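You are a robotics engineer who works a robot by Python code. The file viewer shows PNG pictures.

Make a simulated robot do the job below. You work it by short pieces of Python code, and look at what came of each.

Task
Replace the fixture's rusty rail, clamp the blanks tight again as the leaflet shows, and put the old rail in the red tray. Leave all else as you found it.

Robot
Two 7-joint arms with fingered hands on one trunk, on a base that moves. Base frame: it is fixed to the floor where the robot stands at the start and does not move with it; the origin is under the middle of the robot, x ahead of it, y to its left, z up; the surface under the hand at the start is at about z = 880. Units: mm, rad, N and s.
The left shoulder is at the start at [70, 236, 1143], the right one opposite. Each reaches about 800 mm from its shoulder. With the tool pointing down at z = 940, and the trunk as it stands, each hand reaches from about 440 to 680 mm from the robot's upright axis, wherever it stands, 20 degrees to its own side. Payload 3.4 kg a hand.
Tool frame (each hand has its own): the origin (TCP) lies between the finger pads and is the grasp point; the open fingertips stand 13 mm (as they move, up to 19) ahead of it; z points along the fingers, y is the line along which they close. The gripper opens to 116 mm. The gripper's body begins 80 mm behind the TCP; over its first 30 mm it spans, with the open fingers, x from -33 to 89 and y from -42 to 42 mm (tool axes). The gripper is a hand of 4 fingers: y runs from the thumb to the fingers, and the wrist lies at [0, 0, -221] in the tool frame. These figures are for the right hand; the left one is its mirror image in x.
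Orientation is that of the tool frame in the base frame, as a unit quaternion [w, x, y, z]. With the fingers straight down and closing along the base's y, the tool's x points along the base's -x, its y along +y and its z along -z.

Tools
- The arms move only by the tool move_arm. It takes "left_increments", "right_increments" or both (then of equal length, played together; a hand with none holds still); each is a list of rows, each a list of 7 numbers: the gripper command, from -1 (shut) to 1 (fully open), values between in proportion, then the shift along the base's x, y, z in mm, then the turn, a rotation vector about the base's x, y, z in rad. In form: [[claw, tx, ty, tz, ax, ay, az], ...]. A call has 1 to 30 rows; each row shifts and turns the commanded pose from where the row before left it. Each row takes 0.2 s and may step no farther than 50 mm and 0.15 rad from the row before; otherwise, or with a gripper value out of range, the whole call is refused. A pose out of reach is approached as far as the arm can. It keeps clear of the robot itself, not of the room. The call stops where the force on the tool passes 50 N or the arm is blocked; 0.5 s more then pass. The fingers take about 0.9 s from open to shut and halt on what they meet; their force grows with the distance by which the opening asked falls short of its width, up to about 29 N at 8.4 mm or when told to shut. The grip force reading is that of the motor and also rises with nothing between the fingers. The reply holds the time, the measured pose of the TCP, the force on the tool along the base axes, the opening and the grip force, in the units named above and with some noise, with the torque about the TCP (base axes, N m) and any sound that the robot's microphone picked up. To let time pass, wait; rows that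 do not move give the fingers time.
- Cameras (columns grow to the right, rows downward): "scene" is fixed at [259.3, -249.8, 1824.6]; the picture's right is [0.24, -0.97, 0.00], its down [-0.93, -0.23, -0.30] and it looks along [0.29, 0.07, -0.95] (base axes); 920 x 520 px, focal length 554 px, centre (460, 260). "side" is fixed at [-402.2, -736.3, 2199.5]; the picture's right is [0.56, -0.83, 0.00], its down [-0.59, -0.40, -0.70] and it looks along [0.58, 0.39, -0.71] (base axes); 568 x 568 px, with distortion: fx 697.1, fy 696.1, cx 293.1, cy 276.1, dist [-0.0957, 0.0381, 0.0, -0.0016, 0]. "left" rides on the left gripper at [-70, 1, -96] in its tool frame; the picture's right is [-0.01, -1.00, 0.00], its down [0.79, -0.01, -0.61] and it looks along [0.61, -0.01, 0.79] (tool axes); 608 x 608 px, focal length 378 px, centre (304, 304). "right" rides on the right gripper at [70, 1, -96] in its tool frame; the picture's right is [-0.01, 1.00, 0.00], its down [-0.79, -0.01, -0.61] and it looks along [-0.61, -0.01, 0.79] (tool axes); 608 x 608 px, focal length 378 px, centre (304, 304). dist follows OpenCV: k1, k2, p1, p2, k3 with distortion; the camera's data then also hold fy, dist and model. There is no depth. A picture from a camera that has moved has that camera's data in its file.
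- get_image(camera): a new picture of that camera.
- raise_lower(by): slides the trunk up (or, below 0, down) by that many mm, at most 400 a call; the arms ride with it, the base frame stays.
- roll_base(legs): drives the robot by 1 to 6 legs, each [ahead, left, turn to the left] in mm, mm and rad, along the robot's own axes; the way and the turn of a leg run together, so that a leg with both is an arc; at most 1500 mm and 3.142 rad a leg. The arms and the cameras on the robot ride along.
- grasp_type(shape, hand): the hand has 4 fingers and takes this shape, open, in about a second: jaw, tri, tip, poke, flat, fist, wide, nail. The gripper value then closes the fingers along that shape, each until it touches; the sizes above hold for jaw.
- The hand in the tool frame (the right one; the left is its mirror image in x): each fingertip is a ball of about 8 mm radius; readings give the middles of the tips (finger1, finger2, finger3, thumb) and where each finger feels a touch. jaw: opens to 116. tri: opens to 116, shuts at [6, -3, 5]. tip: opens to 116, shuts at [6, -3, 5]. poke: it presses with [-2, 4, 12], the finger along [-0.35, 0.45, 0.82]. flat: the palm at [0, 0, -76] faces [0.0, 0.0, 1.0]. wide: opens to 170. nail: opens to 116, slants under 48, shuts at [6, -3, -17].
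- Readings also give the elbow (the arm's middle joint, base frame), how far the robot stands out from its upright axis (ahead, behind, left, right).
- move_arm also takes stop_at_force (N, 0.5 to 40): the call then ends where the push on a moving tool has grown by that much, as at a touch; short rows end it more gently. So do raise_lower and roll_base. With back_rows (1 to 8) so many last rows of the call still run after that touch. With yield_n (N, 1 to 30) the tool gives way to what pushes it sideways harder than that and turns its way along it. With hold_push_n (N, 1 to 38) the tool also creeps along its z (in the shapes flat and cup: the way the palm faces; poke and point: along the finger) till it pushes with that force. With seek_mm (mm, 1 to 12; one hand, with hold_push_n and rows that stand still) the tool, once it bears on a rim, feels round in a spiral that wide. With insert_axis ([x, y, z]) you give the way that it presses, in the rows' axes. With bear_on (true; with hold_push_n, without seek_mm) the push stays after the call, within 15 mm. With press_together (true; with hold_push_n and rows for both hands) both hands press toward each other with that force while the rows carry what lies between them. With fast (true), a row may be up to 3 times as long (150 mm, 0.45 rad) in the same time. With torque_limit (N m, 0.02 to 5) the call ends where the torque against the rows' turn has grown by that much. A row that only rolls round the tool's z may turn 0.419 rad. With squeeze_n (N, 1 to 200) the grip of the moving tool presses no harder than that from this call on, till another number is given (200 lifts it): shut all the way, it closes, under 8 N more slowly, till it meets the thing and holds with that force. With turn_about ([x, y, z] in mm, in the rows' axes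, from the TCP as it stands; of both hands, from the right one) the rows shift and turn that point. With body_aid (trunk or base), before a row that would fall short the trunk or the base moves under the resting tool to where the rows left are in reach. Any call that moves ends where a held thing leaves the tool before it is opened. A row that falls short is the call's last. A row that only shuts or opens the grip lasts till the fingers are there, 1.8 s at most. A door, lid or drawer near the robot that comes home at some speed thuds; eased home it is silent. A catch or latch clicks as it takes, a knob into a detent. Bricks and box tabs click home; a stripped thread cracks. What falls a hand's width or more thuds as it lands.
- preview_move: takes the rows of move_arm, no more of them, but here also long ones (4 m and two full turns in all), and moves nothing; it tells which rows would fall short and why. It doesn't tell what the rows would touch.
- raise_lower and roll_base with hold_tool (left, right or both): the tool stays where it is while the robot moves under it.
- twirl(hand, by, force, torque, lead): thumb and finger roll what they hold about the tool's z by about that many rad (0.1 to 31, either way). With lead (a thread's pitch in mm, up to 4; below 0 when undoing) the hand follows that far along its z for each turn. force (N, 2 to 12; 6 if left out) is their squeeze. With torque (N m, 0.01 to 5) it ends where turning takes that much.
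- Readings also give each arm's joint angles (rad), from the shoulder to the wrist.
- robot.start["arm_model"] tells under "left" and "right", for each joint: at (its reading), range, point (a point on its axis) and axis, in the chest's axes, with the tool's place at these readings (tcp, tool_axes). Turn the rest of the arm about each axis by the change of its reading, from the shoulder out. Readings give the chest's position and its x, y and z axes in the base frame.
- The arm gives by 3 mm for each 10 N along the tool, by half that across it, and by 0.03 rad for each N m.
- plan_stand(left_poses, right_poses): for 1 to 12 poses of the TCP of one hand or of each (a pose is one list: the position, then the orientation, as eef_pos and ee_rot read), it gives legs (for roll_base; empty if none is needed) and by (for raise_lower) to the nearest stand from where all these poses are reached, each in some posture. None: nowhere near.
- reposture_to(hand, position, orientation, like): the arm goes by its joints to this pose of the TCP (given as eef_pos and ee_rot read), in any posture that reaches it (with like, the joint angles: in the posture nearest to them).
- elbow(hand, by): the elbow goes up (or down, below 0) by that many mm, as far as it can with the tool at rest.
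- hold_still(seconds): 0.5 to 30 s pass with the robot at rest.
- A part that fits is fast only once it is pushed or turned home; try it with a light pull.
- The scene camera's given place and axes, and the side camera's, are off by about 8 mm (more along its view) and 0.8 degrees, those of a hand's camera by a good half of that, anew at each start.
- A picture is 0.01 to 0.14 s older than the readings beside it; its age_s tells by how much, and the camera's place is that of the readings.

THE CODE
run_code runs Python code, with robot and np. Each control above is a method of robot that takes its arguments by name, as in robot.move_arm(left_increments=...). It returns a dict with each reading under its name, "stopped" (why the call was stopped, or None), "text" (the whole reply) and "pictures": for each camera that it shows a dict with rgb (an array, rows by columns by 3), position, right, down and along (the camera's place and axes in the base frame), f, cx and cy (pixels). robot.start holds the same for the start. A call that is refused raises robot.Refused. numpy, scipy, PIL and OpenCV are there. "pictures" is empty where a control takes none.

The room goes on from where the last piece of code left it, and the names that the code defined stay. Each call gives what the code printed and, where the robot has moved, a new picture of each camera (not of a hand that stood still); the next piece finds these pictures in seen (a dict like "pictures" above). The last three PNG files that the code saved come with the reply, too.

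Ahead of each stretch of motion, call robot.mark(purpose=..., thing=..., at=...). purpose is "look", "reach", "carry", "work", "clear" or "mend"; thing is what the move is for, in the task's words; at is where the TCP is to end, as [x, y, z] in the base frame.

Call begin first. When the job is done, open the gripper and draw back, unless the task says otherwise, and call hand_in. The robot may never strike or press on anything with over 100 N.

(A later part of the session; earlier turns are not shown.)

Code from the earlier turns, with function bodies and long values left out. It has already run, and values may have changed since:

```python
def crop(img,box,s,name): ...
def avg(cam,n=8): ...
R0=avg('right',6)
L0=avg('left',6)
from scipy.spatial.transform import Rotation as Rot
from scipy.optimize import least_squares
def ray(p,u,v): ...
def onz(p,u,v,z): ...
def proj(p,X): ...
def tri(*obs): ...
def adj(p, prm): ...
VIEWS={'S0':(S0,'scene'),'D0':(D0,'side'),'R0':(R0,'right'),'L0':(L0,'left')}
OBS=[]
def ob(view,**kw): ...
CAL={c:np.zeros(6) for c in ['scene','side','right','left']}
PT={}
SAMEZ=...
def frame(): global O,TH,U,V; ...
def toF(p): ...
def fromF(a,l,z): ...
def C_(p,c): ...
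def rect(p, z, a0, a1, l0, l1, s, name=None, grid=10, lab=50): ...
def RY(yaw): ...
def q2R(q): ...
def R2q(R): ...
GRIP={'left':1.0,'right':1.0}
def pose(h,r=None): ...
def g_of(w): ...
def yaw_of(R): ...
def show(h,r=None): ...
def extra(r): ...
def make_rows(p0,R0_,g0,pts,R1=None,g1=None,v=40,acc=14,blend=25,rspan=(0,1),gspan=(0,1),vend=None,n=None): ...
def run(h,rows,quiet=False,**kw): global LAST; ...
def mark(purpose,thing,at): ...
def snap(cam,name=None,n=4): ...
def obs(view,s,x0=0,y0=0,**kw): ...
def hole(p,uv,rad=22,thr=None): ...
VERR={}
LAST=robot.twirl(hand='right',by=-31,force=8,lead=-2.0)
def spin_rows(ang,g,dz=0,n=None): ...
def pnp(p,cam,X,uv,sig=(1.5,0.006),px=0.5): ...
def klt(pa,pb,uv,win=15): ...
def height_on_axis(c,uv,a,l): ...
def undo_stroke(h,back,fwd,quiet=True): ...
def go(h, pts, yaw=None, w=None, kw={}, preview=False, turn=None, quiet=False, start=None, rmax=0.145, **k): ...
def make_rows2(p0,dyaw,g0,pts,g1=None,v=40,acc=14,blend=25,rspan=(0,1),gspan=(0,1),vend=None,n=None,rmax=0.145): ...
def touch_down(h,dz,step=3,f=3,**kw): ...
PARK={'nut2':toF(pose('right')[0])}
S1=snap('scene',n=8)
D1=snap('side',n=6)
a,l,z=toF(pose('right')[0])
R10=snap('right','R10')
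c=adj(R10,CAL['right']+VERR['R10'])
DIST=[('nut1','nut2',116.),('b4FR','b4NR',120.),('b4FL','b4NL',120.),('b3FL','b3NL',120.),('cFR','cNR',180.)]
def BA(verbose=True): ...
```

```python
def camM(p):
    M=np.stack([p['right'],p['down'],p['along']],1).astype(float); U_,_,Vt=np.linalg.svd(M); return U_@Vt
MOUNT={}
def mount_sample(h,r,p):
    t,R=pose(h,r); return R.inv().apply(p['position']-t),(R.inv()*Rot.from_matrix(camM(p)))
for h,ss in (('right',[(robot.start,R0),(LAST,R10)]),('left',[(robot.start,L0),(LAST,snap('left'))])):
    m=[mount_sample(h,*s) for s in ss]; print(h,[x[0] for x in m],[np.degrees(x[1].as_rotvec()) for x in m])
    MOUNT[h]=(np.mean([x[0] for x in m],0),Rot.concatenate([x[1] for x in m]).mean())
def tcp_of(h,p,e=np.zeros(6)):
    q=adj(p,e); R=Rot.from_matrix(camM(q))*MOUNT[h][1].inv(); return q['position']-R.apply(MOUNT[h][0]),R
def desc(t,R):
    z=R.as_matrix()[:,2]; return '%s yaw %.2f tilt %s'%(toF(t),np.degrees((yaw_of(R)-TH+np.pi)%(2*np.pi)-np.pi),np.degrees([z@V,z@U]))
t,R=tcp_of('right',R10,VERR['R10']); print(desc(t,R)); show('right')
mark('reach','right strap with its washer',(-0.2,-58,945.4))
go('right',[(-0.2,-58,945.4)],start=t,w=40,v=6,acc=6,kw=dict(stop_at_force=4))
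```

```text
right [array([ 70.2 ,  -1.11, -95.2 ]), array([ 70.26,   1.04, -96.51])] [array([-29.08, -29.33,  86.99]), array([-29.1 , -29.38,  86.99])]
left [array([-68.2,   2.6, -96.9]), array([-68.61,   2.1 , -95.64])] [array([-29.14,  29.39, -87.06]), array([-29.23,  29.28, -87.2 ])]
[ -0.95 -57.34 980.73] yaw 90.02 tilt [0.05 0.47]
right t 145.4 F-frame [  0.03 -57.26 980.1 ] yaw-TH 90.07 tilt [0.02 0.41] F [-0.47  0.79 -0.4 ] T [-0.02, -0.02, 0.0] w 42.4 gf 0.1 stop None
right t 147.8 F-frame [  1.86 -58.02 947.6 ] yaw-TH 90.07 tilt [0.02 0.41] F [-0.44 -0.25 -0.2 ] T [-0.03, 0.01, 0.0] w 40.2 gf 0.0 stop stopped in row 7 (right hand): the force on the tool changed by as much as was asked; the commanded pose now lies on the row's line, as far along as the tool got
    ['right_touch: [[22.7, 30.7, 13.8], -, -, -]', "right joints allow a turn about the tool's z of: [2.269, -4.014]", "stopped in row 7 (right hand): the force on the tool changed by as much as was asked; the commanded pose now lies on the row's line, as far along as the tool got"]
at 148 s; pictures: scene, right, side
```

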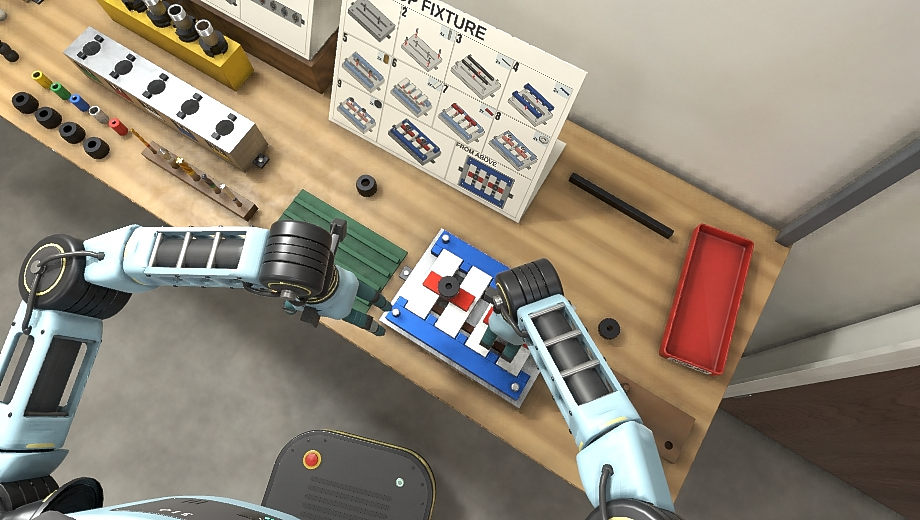

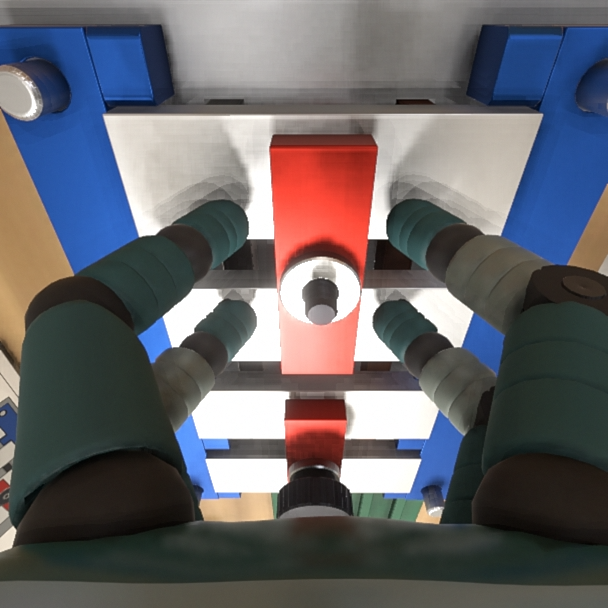

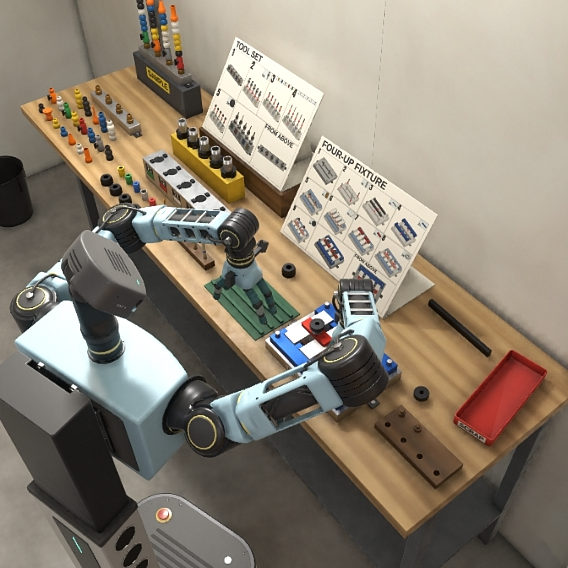

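```python
MOUNT['right']=(np.array([70,1,-96.]),MOUNT['right'][1]); MOUNT['left']=(np.array([-70,1,-96.]),MOUNT['left'][1])
MS={'left':[],'right':[]}
pose_read=pose
def cpose(h,n=3):
    ps=[robot.get_image(camera=h)['pictures'][h] for i in range(n)]
    p=dict(ps[-1])
    for k in('position','right','down','along'): p[k]=np.mean([q[k] for q in ps],0)
    MS[h].append(mount_sample(h,LAST,p)[0])
    return tcp_of(h,p)
def go(h,pts,yaw=None,w=None,kw={},preview=False,turn=None,quiet=False,start=None,rmax=0.145,level=True,**k):
    p,R=cpose(h) if start is None else start
    cur=yaw_of(R)-TH; dyaw=0.
    if yaw is not None:
        dyaw=(yaw-cur+np.pi)%(2*np.pi)-np.pi
        if turn is not None: dyaw+=2*np.pi*np.round((turn-dyaw)/(2*np.pi))
    elif turn is not None: dyaw=turn
    rows=make_rows2(p,dyaw,GRIP[h],[fromF(*q) for q in pts],None if w is None else g_of(w),rmax=rmax,**k)
    if preview: print(len(rows),robot.preview_move(**{h+'_increments':rows})['text']); return rows
    r=run(h,rows,quiet=quiet,**kw)
    if not quiet: print('   by camera:',desc(*cpose(h)))
    return r
def vec(da,dl,dz): return list(map(float,da*V+dl*U+np.array([0,0,dz])))
t,R=cpose('right'); print(desc(t,R)); a,l,z=toF(t)
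run('right',[[g_of(34)]+vec(-0.2-a,-58-l,0.3)+[0,0,0],[-1,0,0,0,0,0,0]],squeeze_n=16)
print(desc(*cpose('right')),LAST['right_fingertips'])
R11=snap('right','R11'); crop(R11['rgb'],(0,0,608,440),2.5,'a.png')
```

```text
[  1.88 -58.18 947.76] yaw 90.10 tilt [0.02 0.46]
right t 148.8 F-frame [  0.66 -57.26 948.  ] yaw-TH 90.07 tilt [0.02 0.41] F [-0.54  0.03 -0.6 ] T [0.0, -0.02, -0.01] w 30.0 gf 15.9 stop None
    ['right_touch: [[17.9, 13.1, 2.5], [-19.6, 14.3, 3.3], [-17.8, -14.3, 3.0], [19.1, -15.6, 2.8]]', "right joints allow a turn about the tool's z of: [2.269, -4.014]"]
[  0.03 -58.49 949.39] yaw 90.03 tilt [0.05 0.48] [[19.2, 18.9, 1.7], [-19.6, 18.3, 2.8], [-18.7, -18.8, 2.9], [18.3, -20.3, 3.1]]
at 149 s; pictures: scene, right, side, a.png
```

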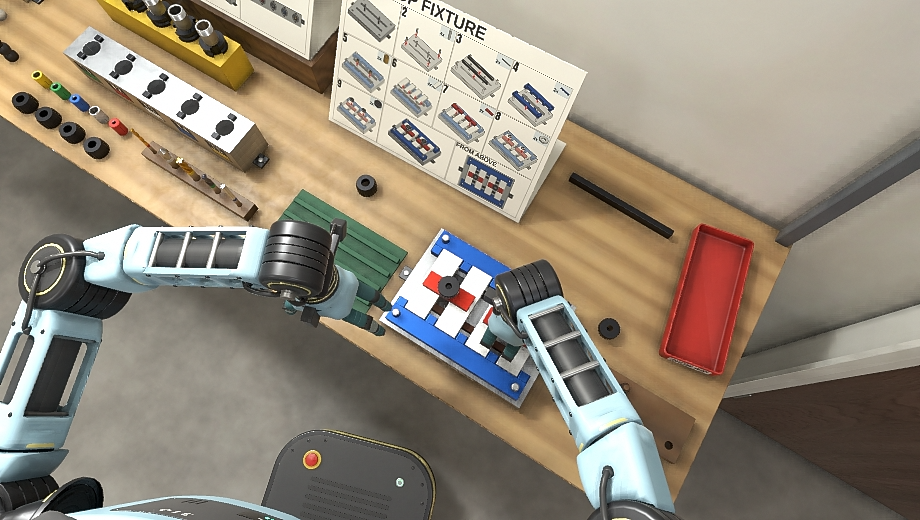

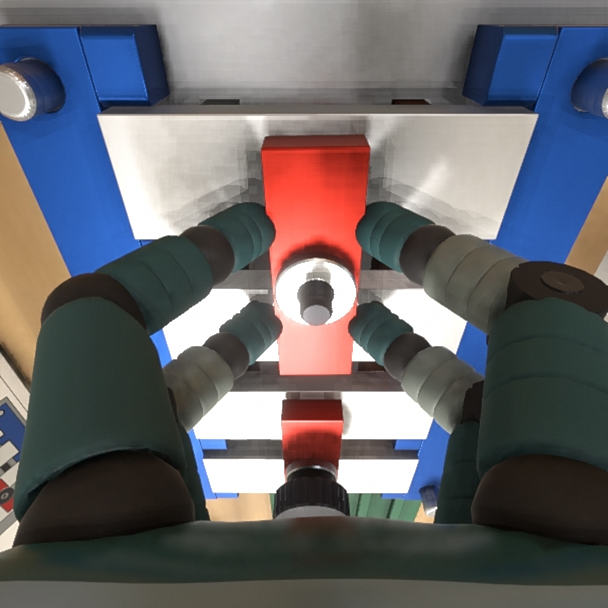

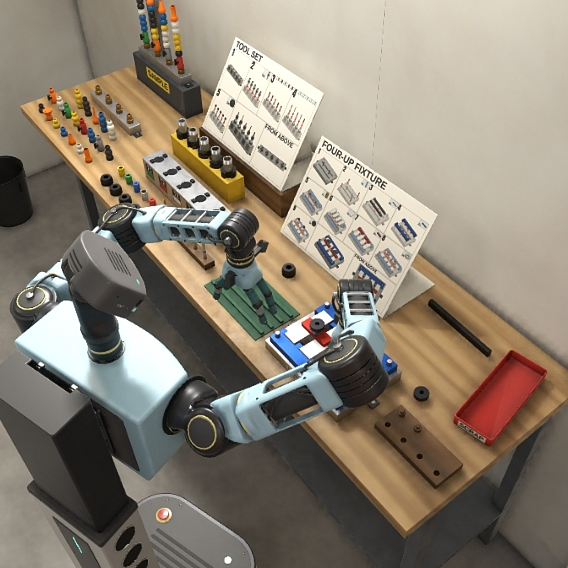

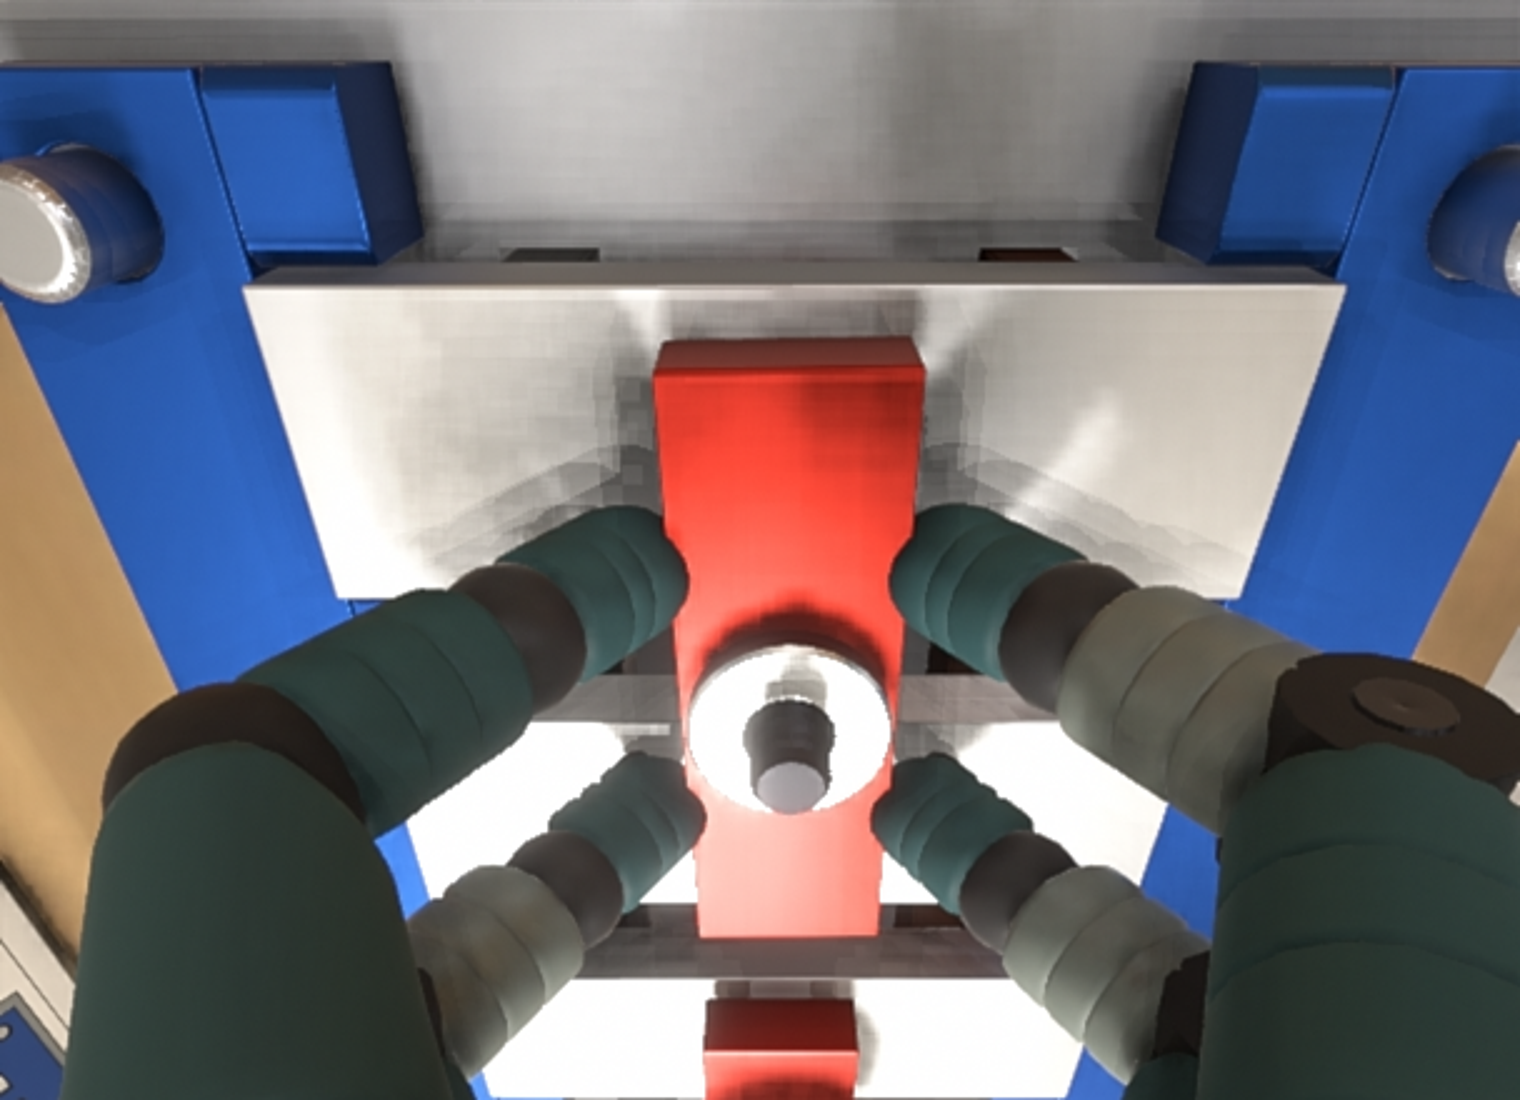

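```python
def fit(p,cam,s,x0=0,y0=0,sig=(1.2,0.002),**kw):
    X=[PT[k] for k in kw]; uv=[(x0+v[0]/s,y0+v[1]/s) for v in kw.values()]
    c,e,rms=pnp(p,cam,X,uv,sig=sig); t=tcp_of(cam,p,e); print('fit rms %.2f e'%rms,e[:3],'true TCP',desc(*t)); return c,t
c11,t11=fit(R11,'right',2.5,b4FR=(244,288),b4NR=(1344,286),b4FL=(335,598),b4NL=(1241,598),cFRi=(193,70),cNRi=(1401,69),nut2tip=(790,787),s1FR=(704,1050),s1NR=(859,1050))
mark('carry','right strap with its washer',(0,-58,975))
run('right',[[-1,0,0,z,0,0,0] for z in (2,4,6,8,8)],stop_at_force=8)
R12=snap('right','R12'); crop(R12['rgb'],(0,0,608,440),2.5,'a.png')
```

```text
fit rms 0.57 e [ 0.31 -0.19  0.85] true TCP [ -0.18 -58.17 948.57] yaw 90.01 tilt [0.09 0.45]
right t 150.7 F-frame [ -1.62 -57.06 977.  ] yaw-TH 90.06 tilt [0.18 0.44] F [-0.41  1.23 -1.2 ] T [0.01, 0.02, 0.0] w 29.1 gf 15.9 stop None
    ['right_touch: [[18.5, 12.9, 2.6], [-18.7, 14.4, 2.9], [-17.6, -14.8, 3.6], [18.0, -15.4, 3.6]]', "right joints allow a turn about the tool's z of: [2.269, -4.014]"]
at 151 s; pictures: scene, right, side, a.png
```

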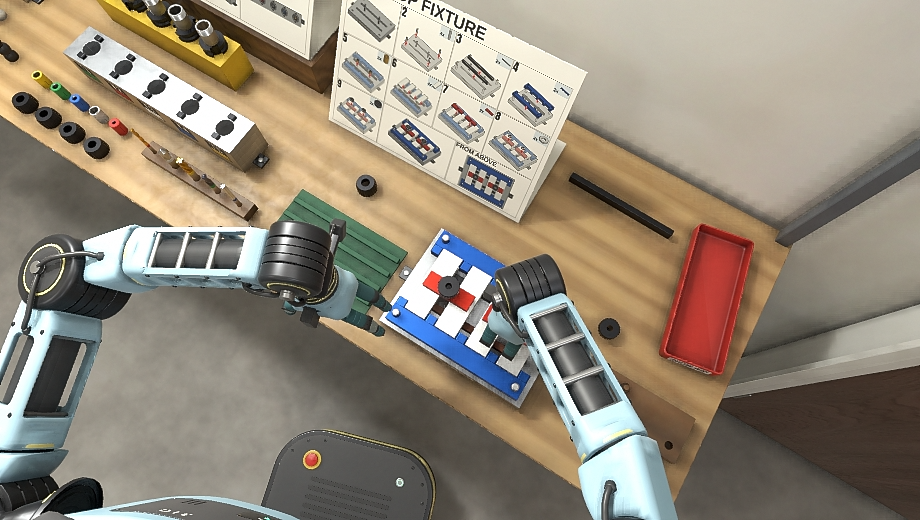

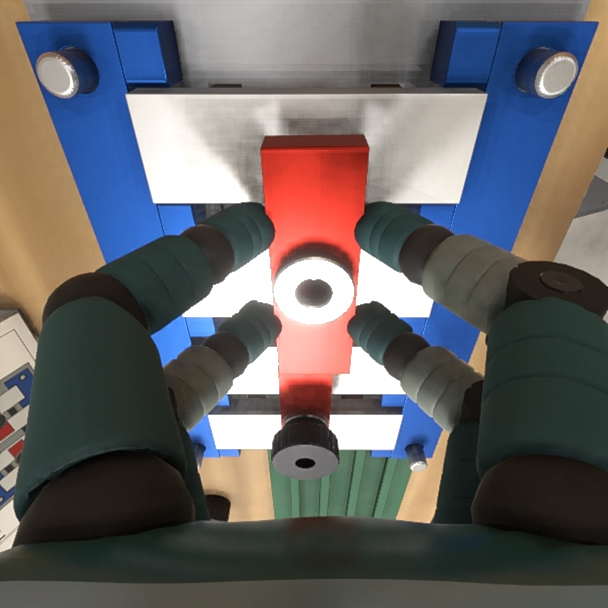

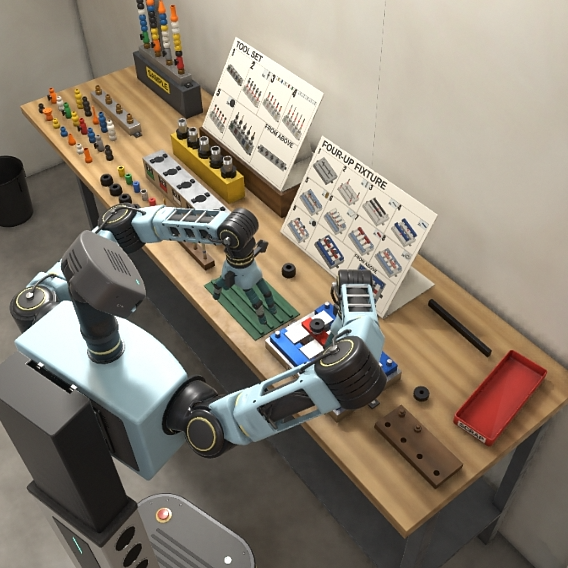

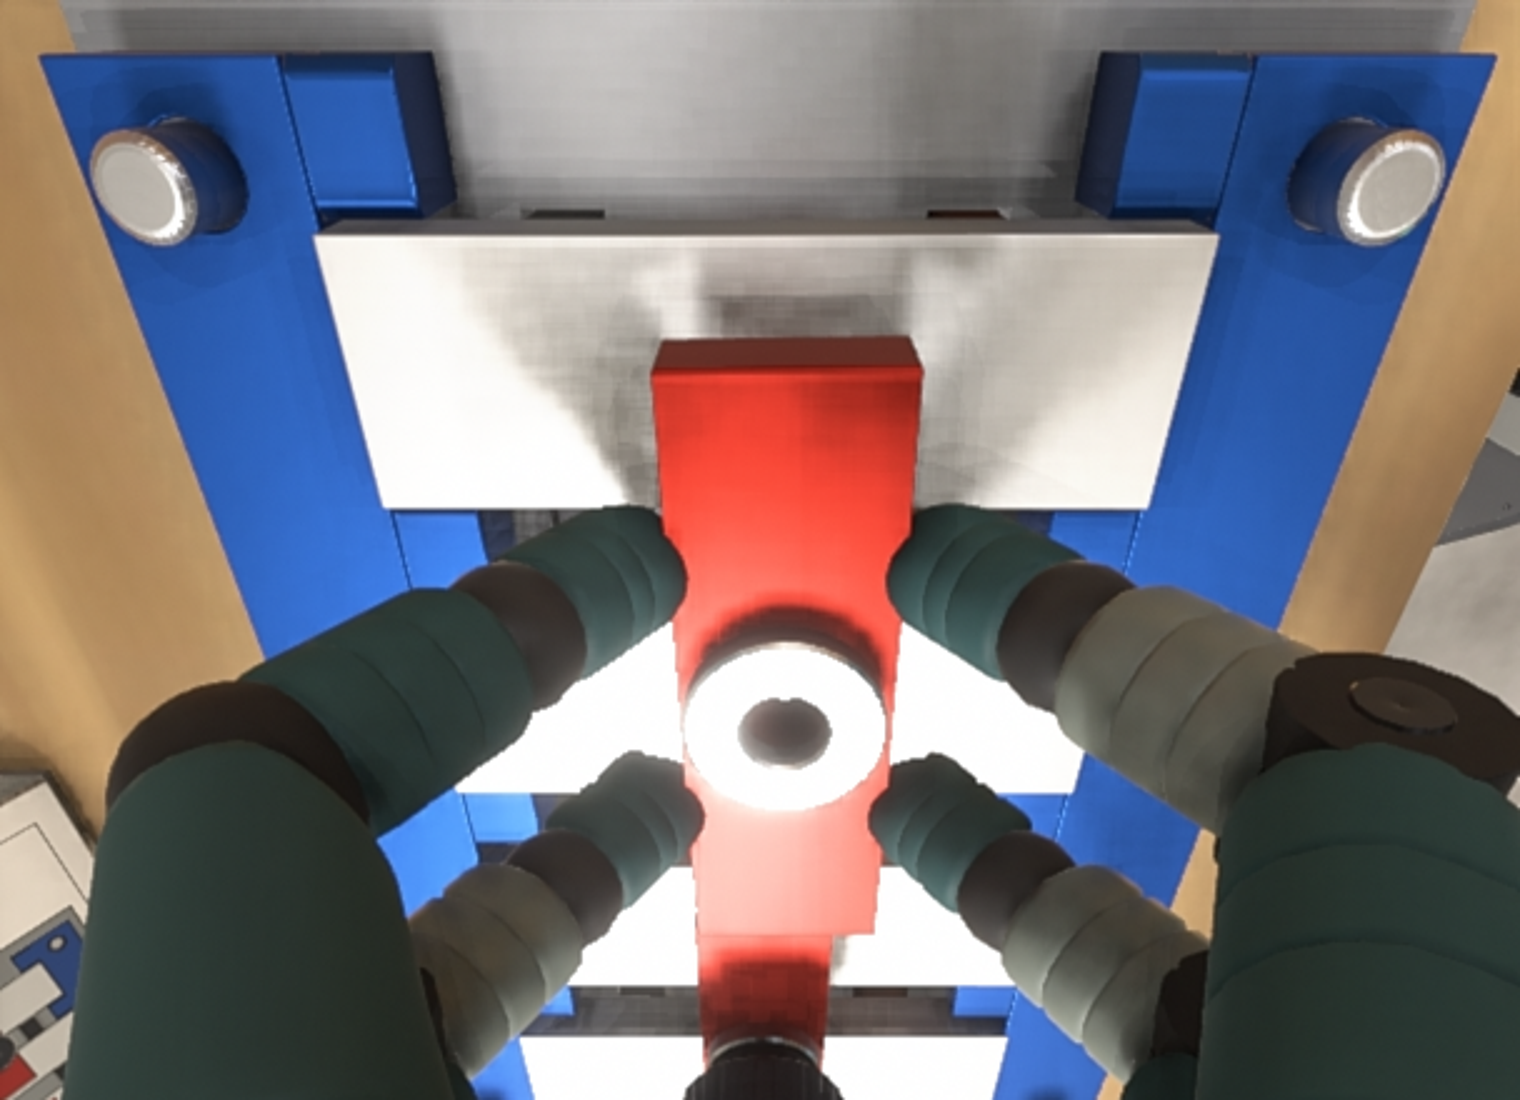

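```python
print(desc(*tcp_of('right',R12)))
c12,t12=fit(R12,'right',2.5,b4FR=(313,236),b4NR=(1218,235),b4FL=(384,508),b4NL=(1149,508),cFRi=(276,56),cNRi=(1256,56),cFR=(40,56),cNR=(1495,55),b1FR=(520,1037),b1NR=(1006,1037))
print(LAST['right_joint angles'],LAST['chest position'],LAST['chest axes'])
go('right',[(0,-58,1000),(-95,-215,990),(-95,-215,905)],yaw=np.pi/2,preview=True,v=30,acc=8)
go('right',[(0,-58,1000),(160,-195,990),(160,-195,905)],yaw=np.pi/2,preview=True,v=30,acc=8)
s=C_(S1,'scene'); rect(s,885,60,400,-420,60,3,'a.png',grid=50);
```

```text
[ -2.41 -57.27 978.11] yaw 90.04 tilt [0.13 0.58]
fit rms 0.35 e [ 0.69 -0.88  0.6 ] true TCP [ -3.21 -57.64 977.06] yaw 90.05 tilt [0.07 0.55]
[-0.572, 2.34, 0.471, 1.866, -1.002, 1.185, 0.897] [2.8, -0.4, 1142.5] [[1.0, 0.0, -0.0025], [0.0, 1.0, 0.0011], [0.0025, -0.0011, 1.0]]
13 every row is in reach
right fingertips at the last pose, as now bent (base frame): [[298.0, -419.0, 900.0], [309.0, -383.0, 900.0], [346.0, -395.0, 900.0], [335.0, -430.0, 900.0]]
14 every row is in reach
right fingertips at the last pose, as now bent (base frame): [[547.0, -480.0, 900.0], [558.0, -444.0, 900.0], [595.0, -456.0, 900.0], [583.0, -491.0, 900.0]]
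at 151 s; pictures: scene, side, a.png
```

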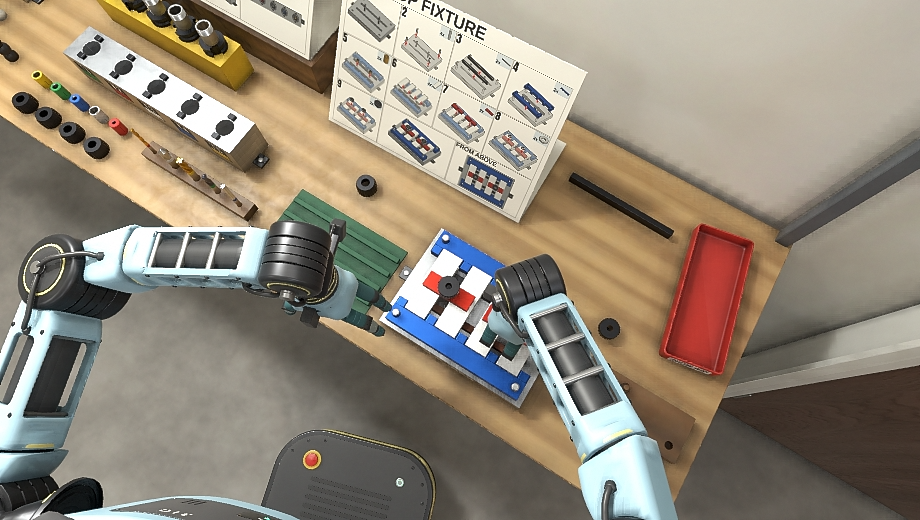

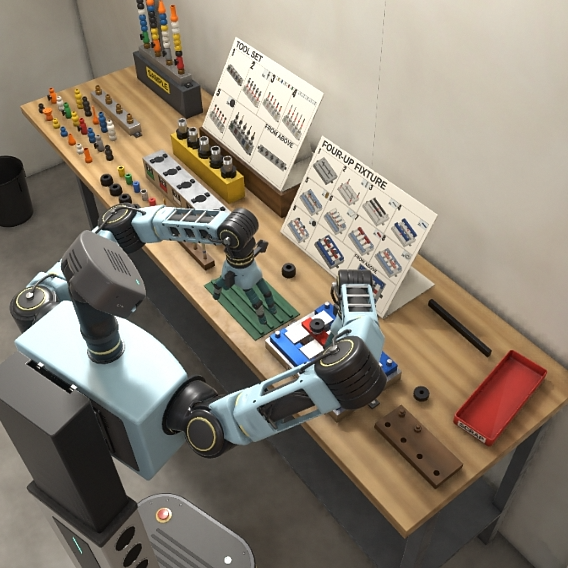

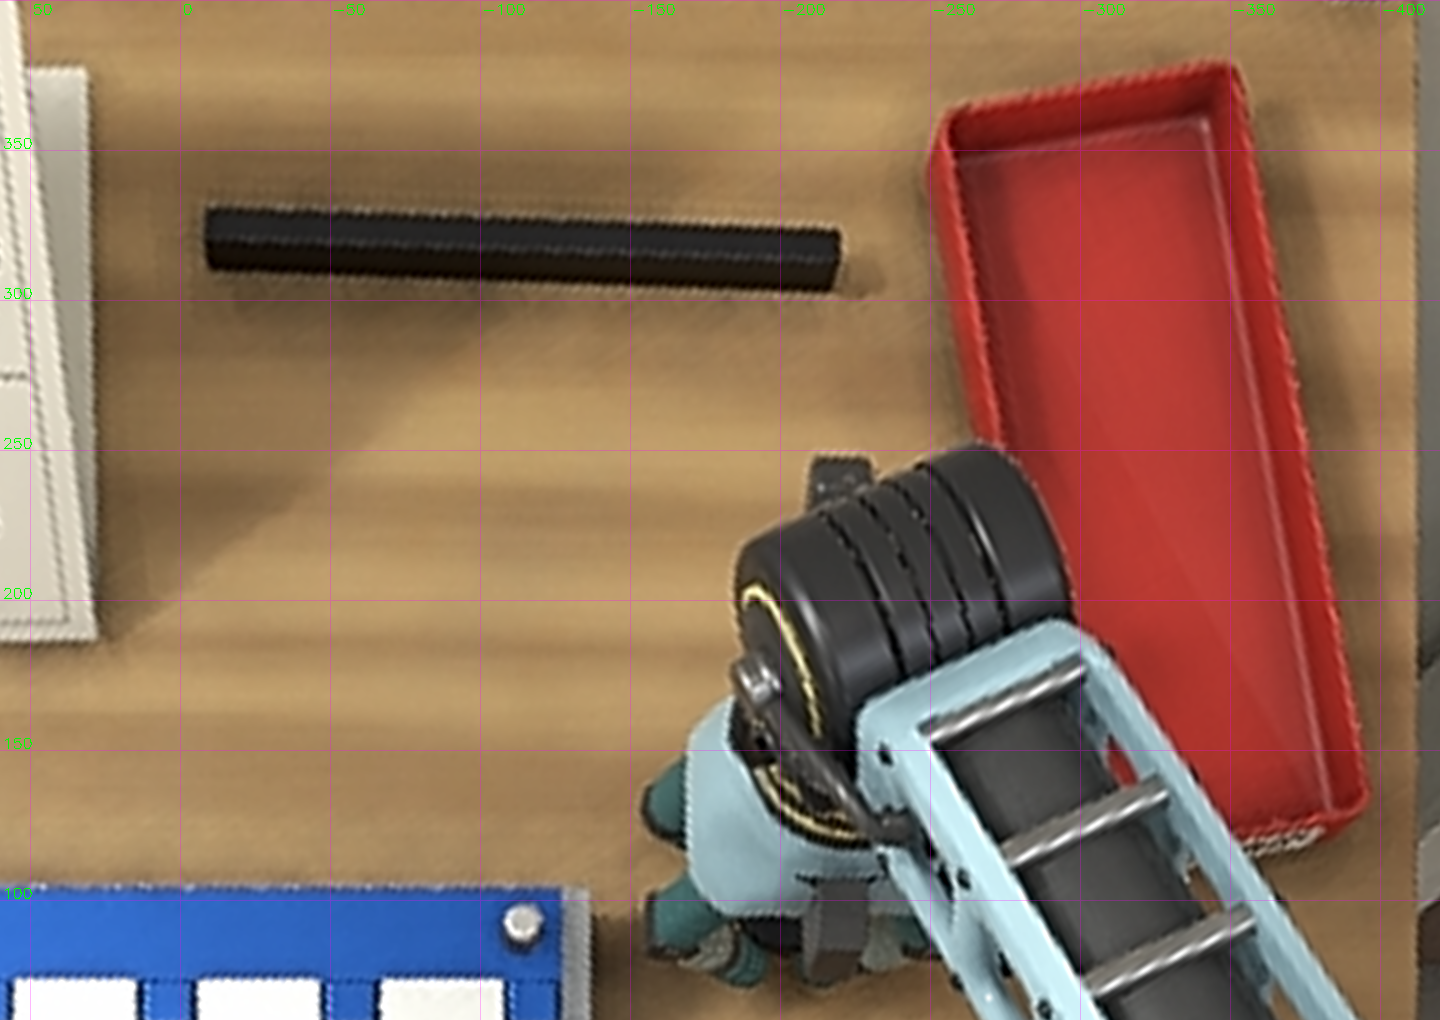

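```python
mark('carry','right strap with its washer',(150,-125,896))
go('right',[(-1,-58,995),(150,-125,985),(150,-125,904)],yaw=np.pi/2,v=30,acc=8,blend=[14,35])
touch_down('right',12,step=2,f=3.5)
t,R=cpose('right'); PARK['strap2']=toF(t); print(desc(t,R))
R13=snap('right','R13'); crop(R13['rgb'],(0,0,608,440),2.5,'a.png')
```

```text
right t 153.6 F-frame [ 150.78 -125.79  901.8 ] yaw-TH 90.07 tilt [-0.08  0.48] F [ 0.41  0.66 -1.5 ] T [0.01, 0.0, -0.04] w 29.0 gf 16.0 stop None
    ['right_touch: [[19.2, 12.7, 3.3], [-19.2, 14.0, 3.2], [-17.6, -14.0, 2.4], [18.0, -14.9, 3.3]]', "right joints allow a turn about the tool's z of: [2.618, -3.316]"]
   by camera: [ 150.03 -126.46  901.7 ] yaw 89.95 tilt [-0.06  0.57]
right t 155.5 F-frame [ 151.42 -124.85  892.8 ] yaw-TH 90.07 tilt [-0.01  0.57] F [-0.41 -0.66  1.  ] T [0.0, -0.03, 0.02] w 29.0 gf 16.2 stop stopped in row 6 (right hand): the force on the tool changed by as much as was asked; the commanded pose now lies on the row's line, as far along as the tool got
    ['right_touch: [[17.9, 13.3, 2.7], [-18.4, 13.9, 3.8], [-18.0, -14.9, 3.1], [18.1, -14.6, 2.9]]', "right joints allow a turn about the tool's z of: [2.618, -3.316]", "stopped in row 6 (right hand): the force on the tool changed by as much as was asked; the commanded pose now lies on the row's line, as far along as the tool got"]
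[ 151.13 -125.64  893.28] yaw 90.06 tilt [0.09 0.55]
at 155 s; pictures: scene, right, side, a.png
```

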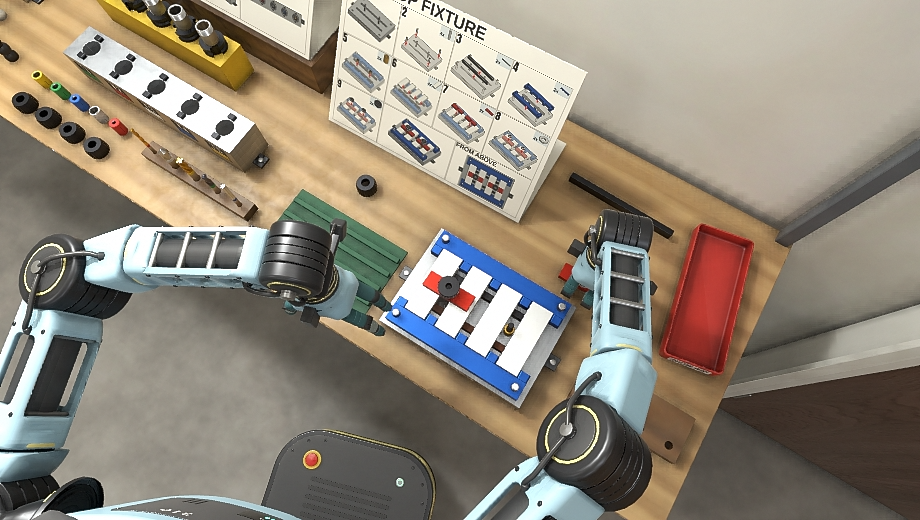

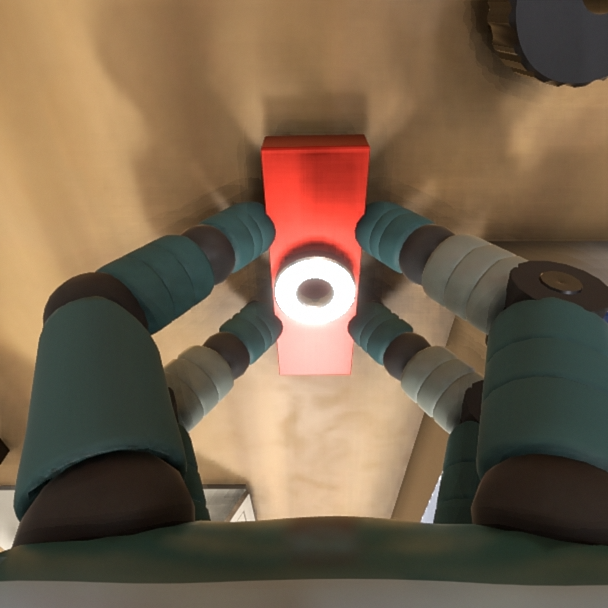

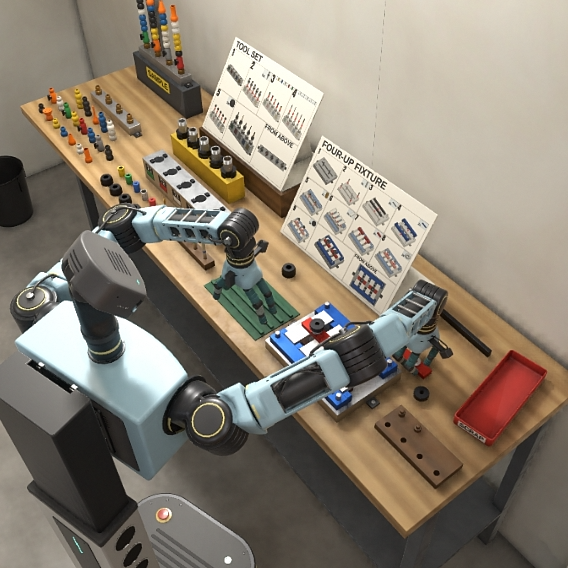

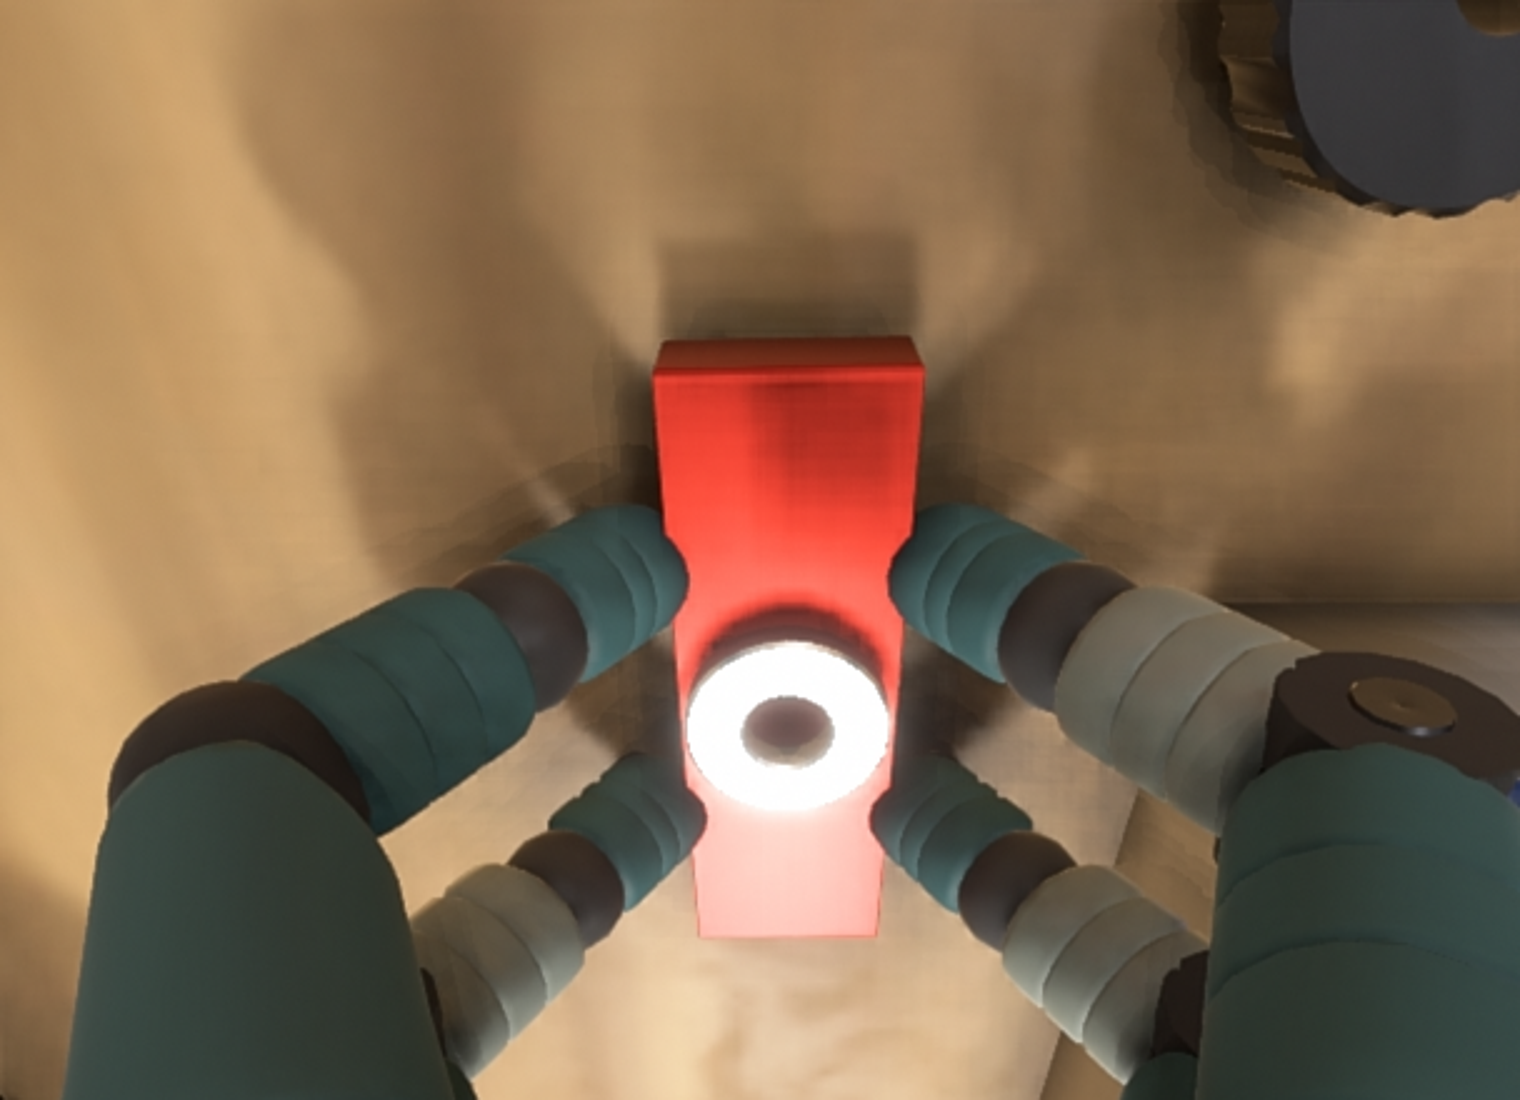

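```python
def P7(a,l,z,yaw): return [float(x) for x in fromF(a,l,z)]+[float(x) for x in R2q(RY(TH+np.radians(yaw)))]
poses=[P7(318,-114,893,88),P7(318,-114,990,88),P7(238,-318,905,9),P7(-30,0,922,90),P7(-30,0,990,90),P7(0,58,965,0),P7(0,-58,965,0),P7(0,-87,935,0),P7(-35,369,905,0),P7(-35,369,990,0),P7(97,-200,894,180)]
r=robot.plan_stand(right_poses=poses); print(r['text'])
r=robot.plan_stand(right_poses=poses[:2]); print(r['text'])
r=robot.plan_stand(right_poses=poses[2:3]); print(r['text'])
print(LAST['stands out'],LAST['robot x, y, heading'],LAST['right_elbow'],LAST['right_joint angles'])
```

```text
legs: [[75.0, -300.0, 0.0], [0.0, 0.0, 1.571]]
by: -200.0
legs: [[225.0, 0.0, 0.0], [0.0, 0.0, 0.262]]
by: 0.0
legs: [[150.0, -150.0, 0.0]]
by: 0.0
[647.0, 263.0, 312.0, 493.0] [0.5, 0.9, -0.002] [293.6, -382.5, 1215.7] [-1.14, 2.524, 0.503, 1.0, -0.775, 1.166, 0.332]
at 155 s; pictures: scene, side
```

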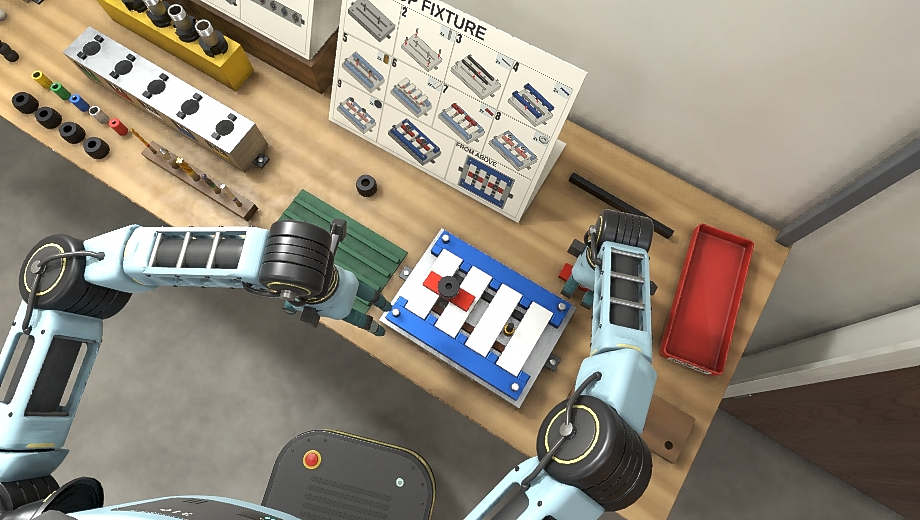

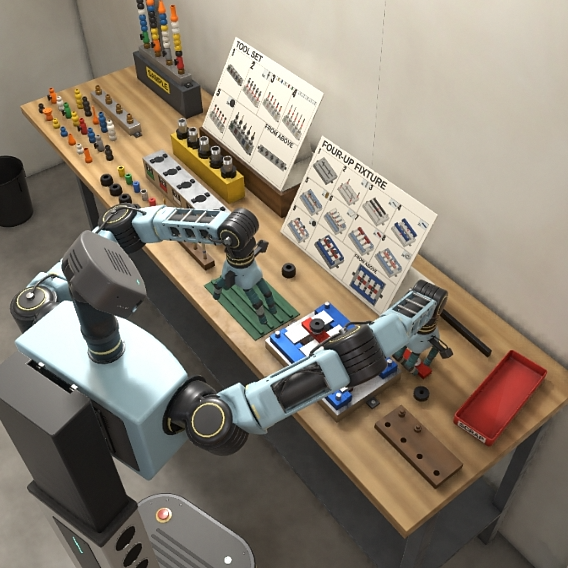

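```python
d=C_(D1,'side'); s=C_(S1,'scene')
def ony(p,u,v,y): o,dd=ray(p,u,v); return o+dd*(y-o[1])/dd[1]
print('chest',[ony(d,u,v,-165) for u,v in ((148,478),(187,440),(128,412),(185,380))])
print('base',[onz(s,u,v,z) for u,v in ((330,431),(430,460)) for z in (150,300)])
def test(h,stand,seq,dz=0,pr=True):
    x,y,hd=stand; Rz=Rot.from_euler('z',-hd)
    p,R=pose(h); cur=yaw_of(R); rows=[]
    first=True
    for a,l,z,yw in seq:
        q=Rz.apply(fromF(a,l,z)-np.array([x,y,dz])); tgt=TH+np.radians(yw)-hd
        rows.append([0.]+list(map(float,q-p))+[0,0,float(tgt-cur)]); p=q; cur=tgt
    r=robot.preview_move(**{h+'_increments':rows}); txt=[l for l in r['text'].split('\n') if 'fingertips' not in l]
    if pr: print(h,stand,dz,txt)
    return r
seqR=[(150,-125,990,90),(0,-29,1000,0),(0,-29,932,0),(0,-29,1000,0),(0,-87,932,0),(0,-87,1000,0),(-30,0,990,90),(-30,0,918,90),(-30,0,1000,90),(238,-318,990,9),(238,-318,900,9),(238,-318,990,9),(318,-114,960,88),(318,-114,892,88),(318,-114,990,88),(-30,0,990,90),(-30,0,918,90),(0,-58,1000,90),(0,-58,965,90)]
for st in [(180,-40,0),(200,-20,0.1),(170,-60,0.26),(150,-80,0.35),(130,-120,0.5)]:
    for dz in (0,-80): test('right',st,seqR,dz)
```

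```text
chest [array([ -49.43, -165.  , 1059.41]), array([  57.2 , -165.  , 1045.42]), array([ -46.27, -165.  , 1269.6 ]), array([  82.28, -165.  , 1210.08])]
base [array([214.35, 119.27, 150.  ]), array([219.22,  86.32, 300.  ]), array([ 206.35, -180.45,  150.  ]), array([ 211.93, -186.48,  300.  ])]
right (180, -40, 0) 0 ['right hand would fall short: row 2, 3, 4, 5, 6, 7, 8, 9, 10, 16, 17, 18, 19 (row 2: joint 4 at its end (1 is at the shoulder); short by 6.0 mm and 0.052 rad; the last pose is in reach with the trunk moved by -100.0 mm; with body_aid the robot looks for a place from which the rows are in reach)']
right (180, -40, 0) -80 ['right hand would fall short: row 5, 8, 17, 18 (row 5: joint 4 at its end (1 is at the shoulder); short by 29.0 mm and 0.0 rad; another posture of the arm reaches the last pose; with body_aid the robot looks for a place from which the rows are in reach)']
right (200, -20, 0.1) 0 ['right hand would fall short: row 2, 3, 4, 5, 6, 7, 8, 9, 10, 16, 17, 18, 19 (row 2: joint 4 at its end (1 is at the shoulder); short by 65.0 mm and 0.576 rad; the last pose is in reach with the trunk moved by -150.0 mm; with body_aid the robot looks for a place from which the rows are in reach)']
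right (200, -20, 0.1) -80 ['right hand would fall short: row 3, 4, 5, 6, 7, 8, 9, 16, 17, 18, 19 (row 3: joint 4 at its end (1 is at the shoulder); short by 67.0 mm and 0.0 rad; the last pose is in reach with the trunk moved by -50.0 mm; with body_aid the robot looks for a place from which the rows are in reach)']
right (170, -60, 0.26) 0 ['right hand would fall short: row 2, 3, 4, 5, 6, 7, 8, 9, 10, 16, 17, 18, 19 (row 2: joint 4 at its end (1 is at the shoulder); short by 77.0 mm and 0.663 rad; the last pose is in reach with the trunk moved by -150.0 mm; with body_aid the robot looks for a place from which the rows are in reach)']
right (170, -60, 0.26) -80 ['right hand would fall short: row 2, 3, 4, 5, 6, 7, 8, 9, 10, 16, 17, 18, 19 (row 2: joint 4 at its end (1 is at the shoulder); short by 6.0 mm and 0.052 rad; the last pose is in reach with the trunk moved by -50.0 mm; with body_aid the robot looks for a place from which the rows are in reach)']
right (150, -80, 0.35) 0 ['right hand would fall short: row 2, 3, 4, 5, 6, 7, 8, 9, 10, 16, 17, 18, 19 (row 2: joint 4 at its end (1 is at the shoulder); short by 77.0 mm and 0.663 rad; the last pose is in reach with the trunk moved by -150.0 mm; with body_aid the robot looks for a place from which the rows are in reach)']
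right (150, -80, 0.35) -80 ['right hand would fall short: row 3, 4, 5, 6, 7, 8, 9, 10, 16, 17, 18, 19 (row 3: joint 4 at its end (1 is at the shoulder); short by 69.0 mm and 0.0 rad; the last pose is in reach with the trunk moved by -50.0 mm; with body_aid the robot looks for a place from which the rows are in reach)']
right (130, -120, 0.5) 0 ['right hand would fall short: row 2, 3, 4, 5, 6, 7, 8, 9, 10, 16, 17, 18, 19 (row 2: joint 4 at its end (1 is at the shoulder); short by 92.0 mm and 0.803 rad; the last pose is in reach with the trunk moved by -150.0 mm; with body_aid the robot looks for a place from which the rows are in reach)']
right (130, -120, 0.5) -80 ['right hand would fall short: row 2, 3, 4, 5, 6, 7, 8, 9, 10, 16, 17, 18, 19 (row 2: joint 4 at its end (1 is at the shoulder); short by 15.0 mm and 0.14 rad; the last pose is in reach with the trunk moved by -100.0 mm; with body_aid the robot looks for a place from which the rows are in reach)']
at 155 s; pictures: scene, side
```

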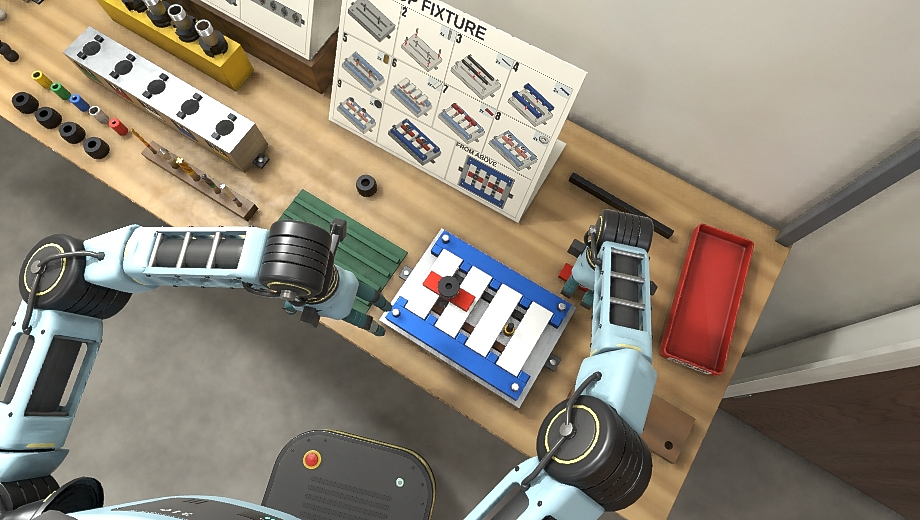

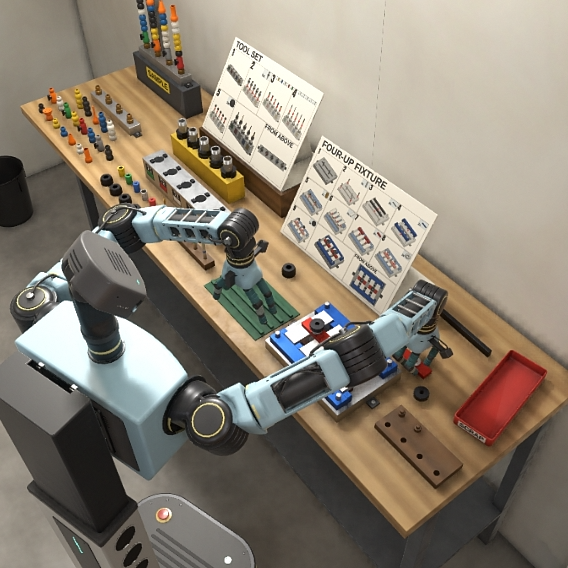

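```python
seqR1=[(150,-125,990,90),(0,-87,1000,0),(0,-87,932,0),(0,-87,1000,0),(0,-335,990,0),(0,-335,912,0),(0,-335,990,0),(0,-29,1000,0),(0,-29,932,0),(0,-29,1000,0),(218,-150,970,90),(218,-150,893,90),(218,-150,970,90),(-30,0,990,90),(-30,0,918,90),(-30,0,1000,90),(0,-58,1000,90),(0,-58,965,90),(97,-200,990,180),(97,-200,893,180)]
seqR2=[(50,-100,1000,60),(238,-318,990,9),(238,-318,900,9),(238,-318,990,9),(318,-114,960,88),(318,-114,892,88),(318,-114,990,88),(50,-100,1000,88)]
seqL=[(0,58,1020,0),(0,58,965,0),(0,58,965,-130),(0,58,965,130),(0,58,1020,90),(75,200,990,90),(75,200,893,90),(75,200,990,90),(0,58,1000,90),(0,58,946,90),(0,58,1000,90),(-35,330,980,0),(-35,330,903,0),(0,87,1000,0),(0,87,932,0),(0,29,1000,0),(0,29,932,0),(0,29,1000,0),(-35,200,980,0),(-35,200,903,0)]
for st in [(100,-70,0),(115,-70,0),(110,-50,0),(110,-90,0)]:
    test('right',st,seqR1); test('left',st,seqL)
for st in [(170,-70,0),(185,-70,0),(200,-70,0)]: test('right',st,seqR2)
```

```text
right (100, -70, 0) 0 ['every row is in reach']
left (100, -70, 0) 0 ['every row is in reach']
right (115, -70, 0) 0 ['every row is in reach']
left (115, -70, 0) 0 ['every row is in reach']
right (110, -50, 0) 0 ['every row is in reach']
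left (110, -50, 0) 0 ['every row is in reach']
right (110, -90, 0) 0 ['every row is in reach']
left (110, -90, 0) 0 ['every row is in reach']
right (170, -70, 0) 0 ['every row is in reach']
right (185, -70, 0) 0 ['every row is in reach']
right (200, -70, 0) 0 ['every row is in reach']
at 155 s; pictures: scene, side
```

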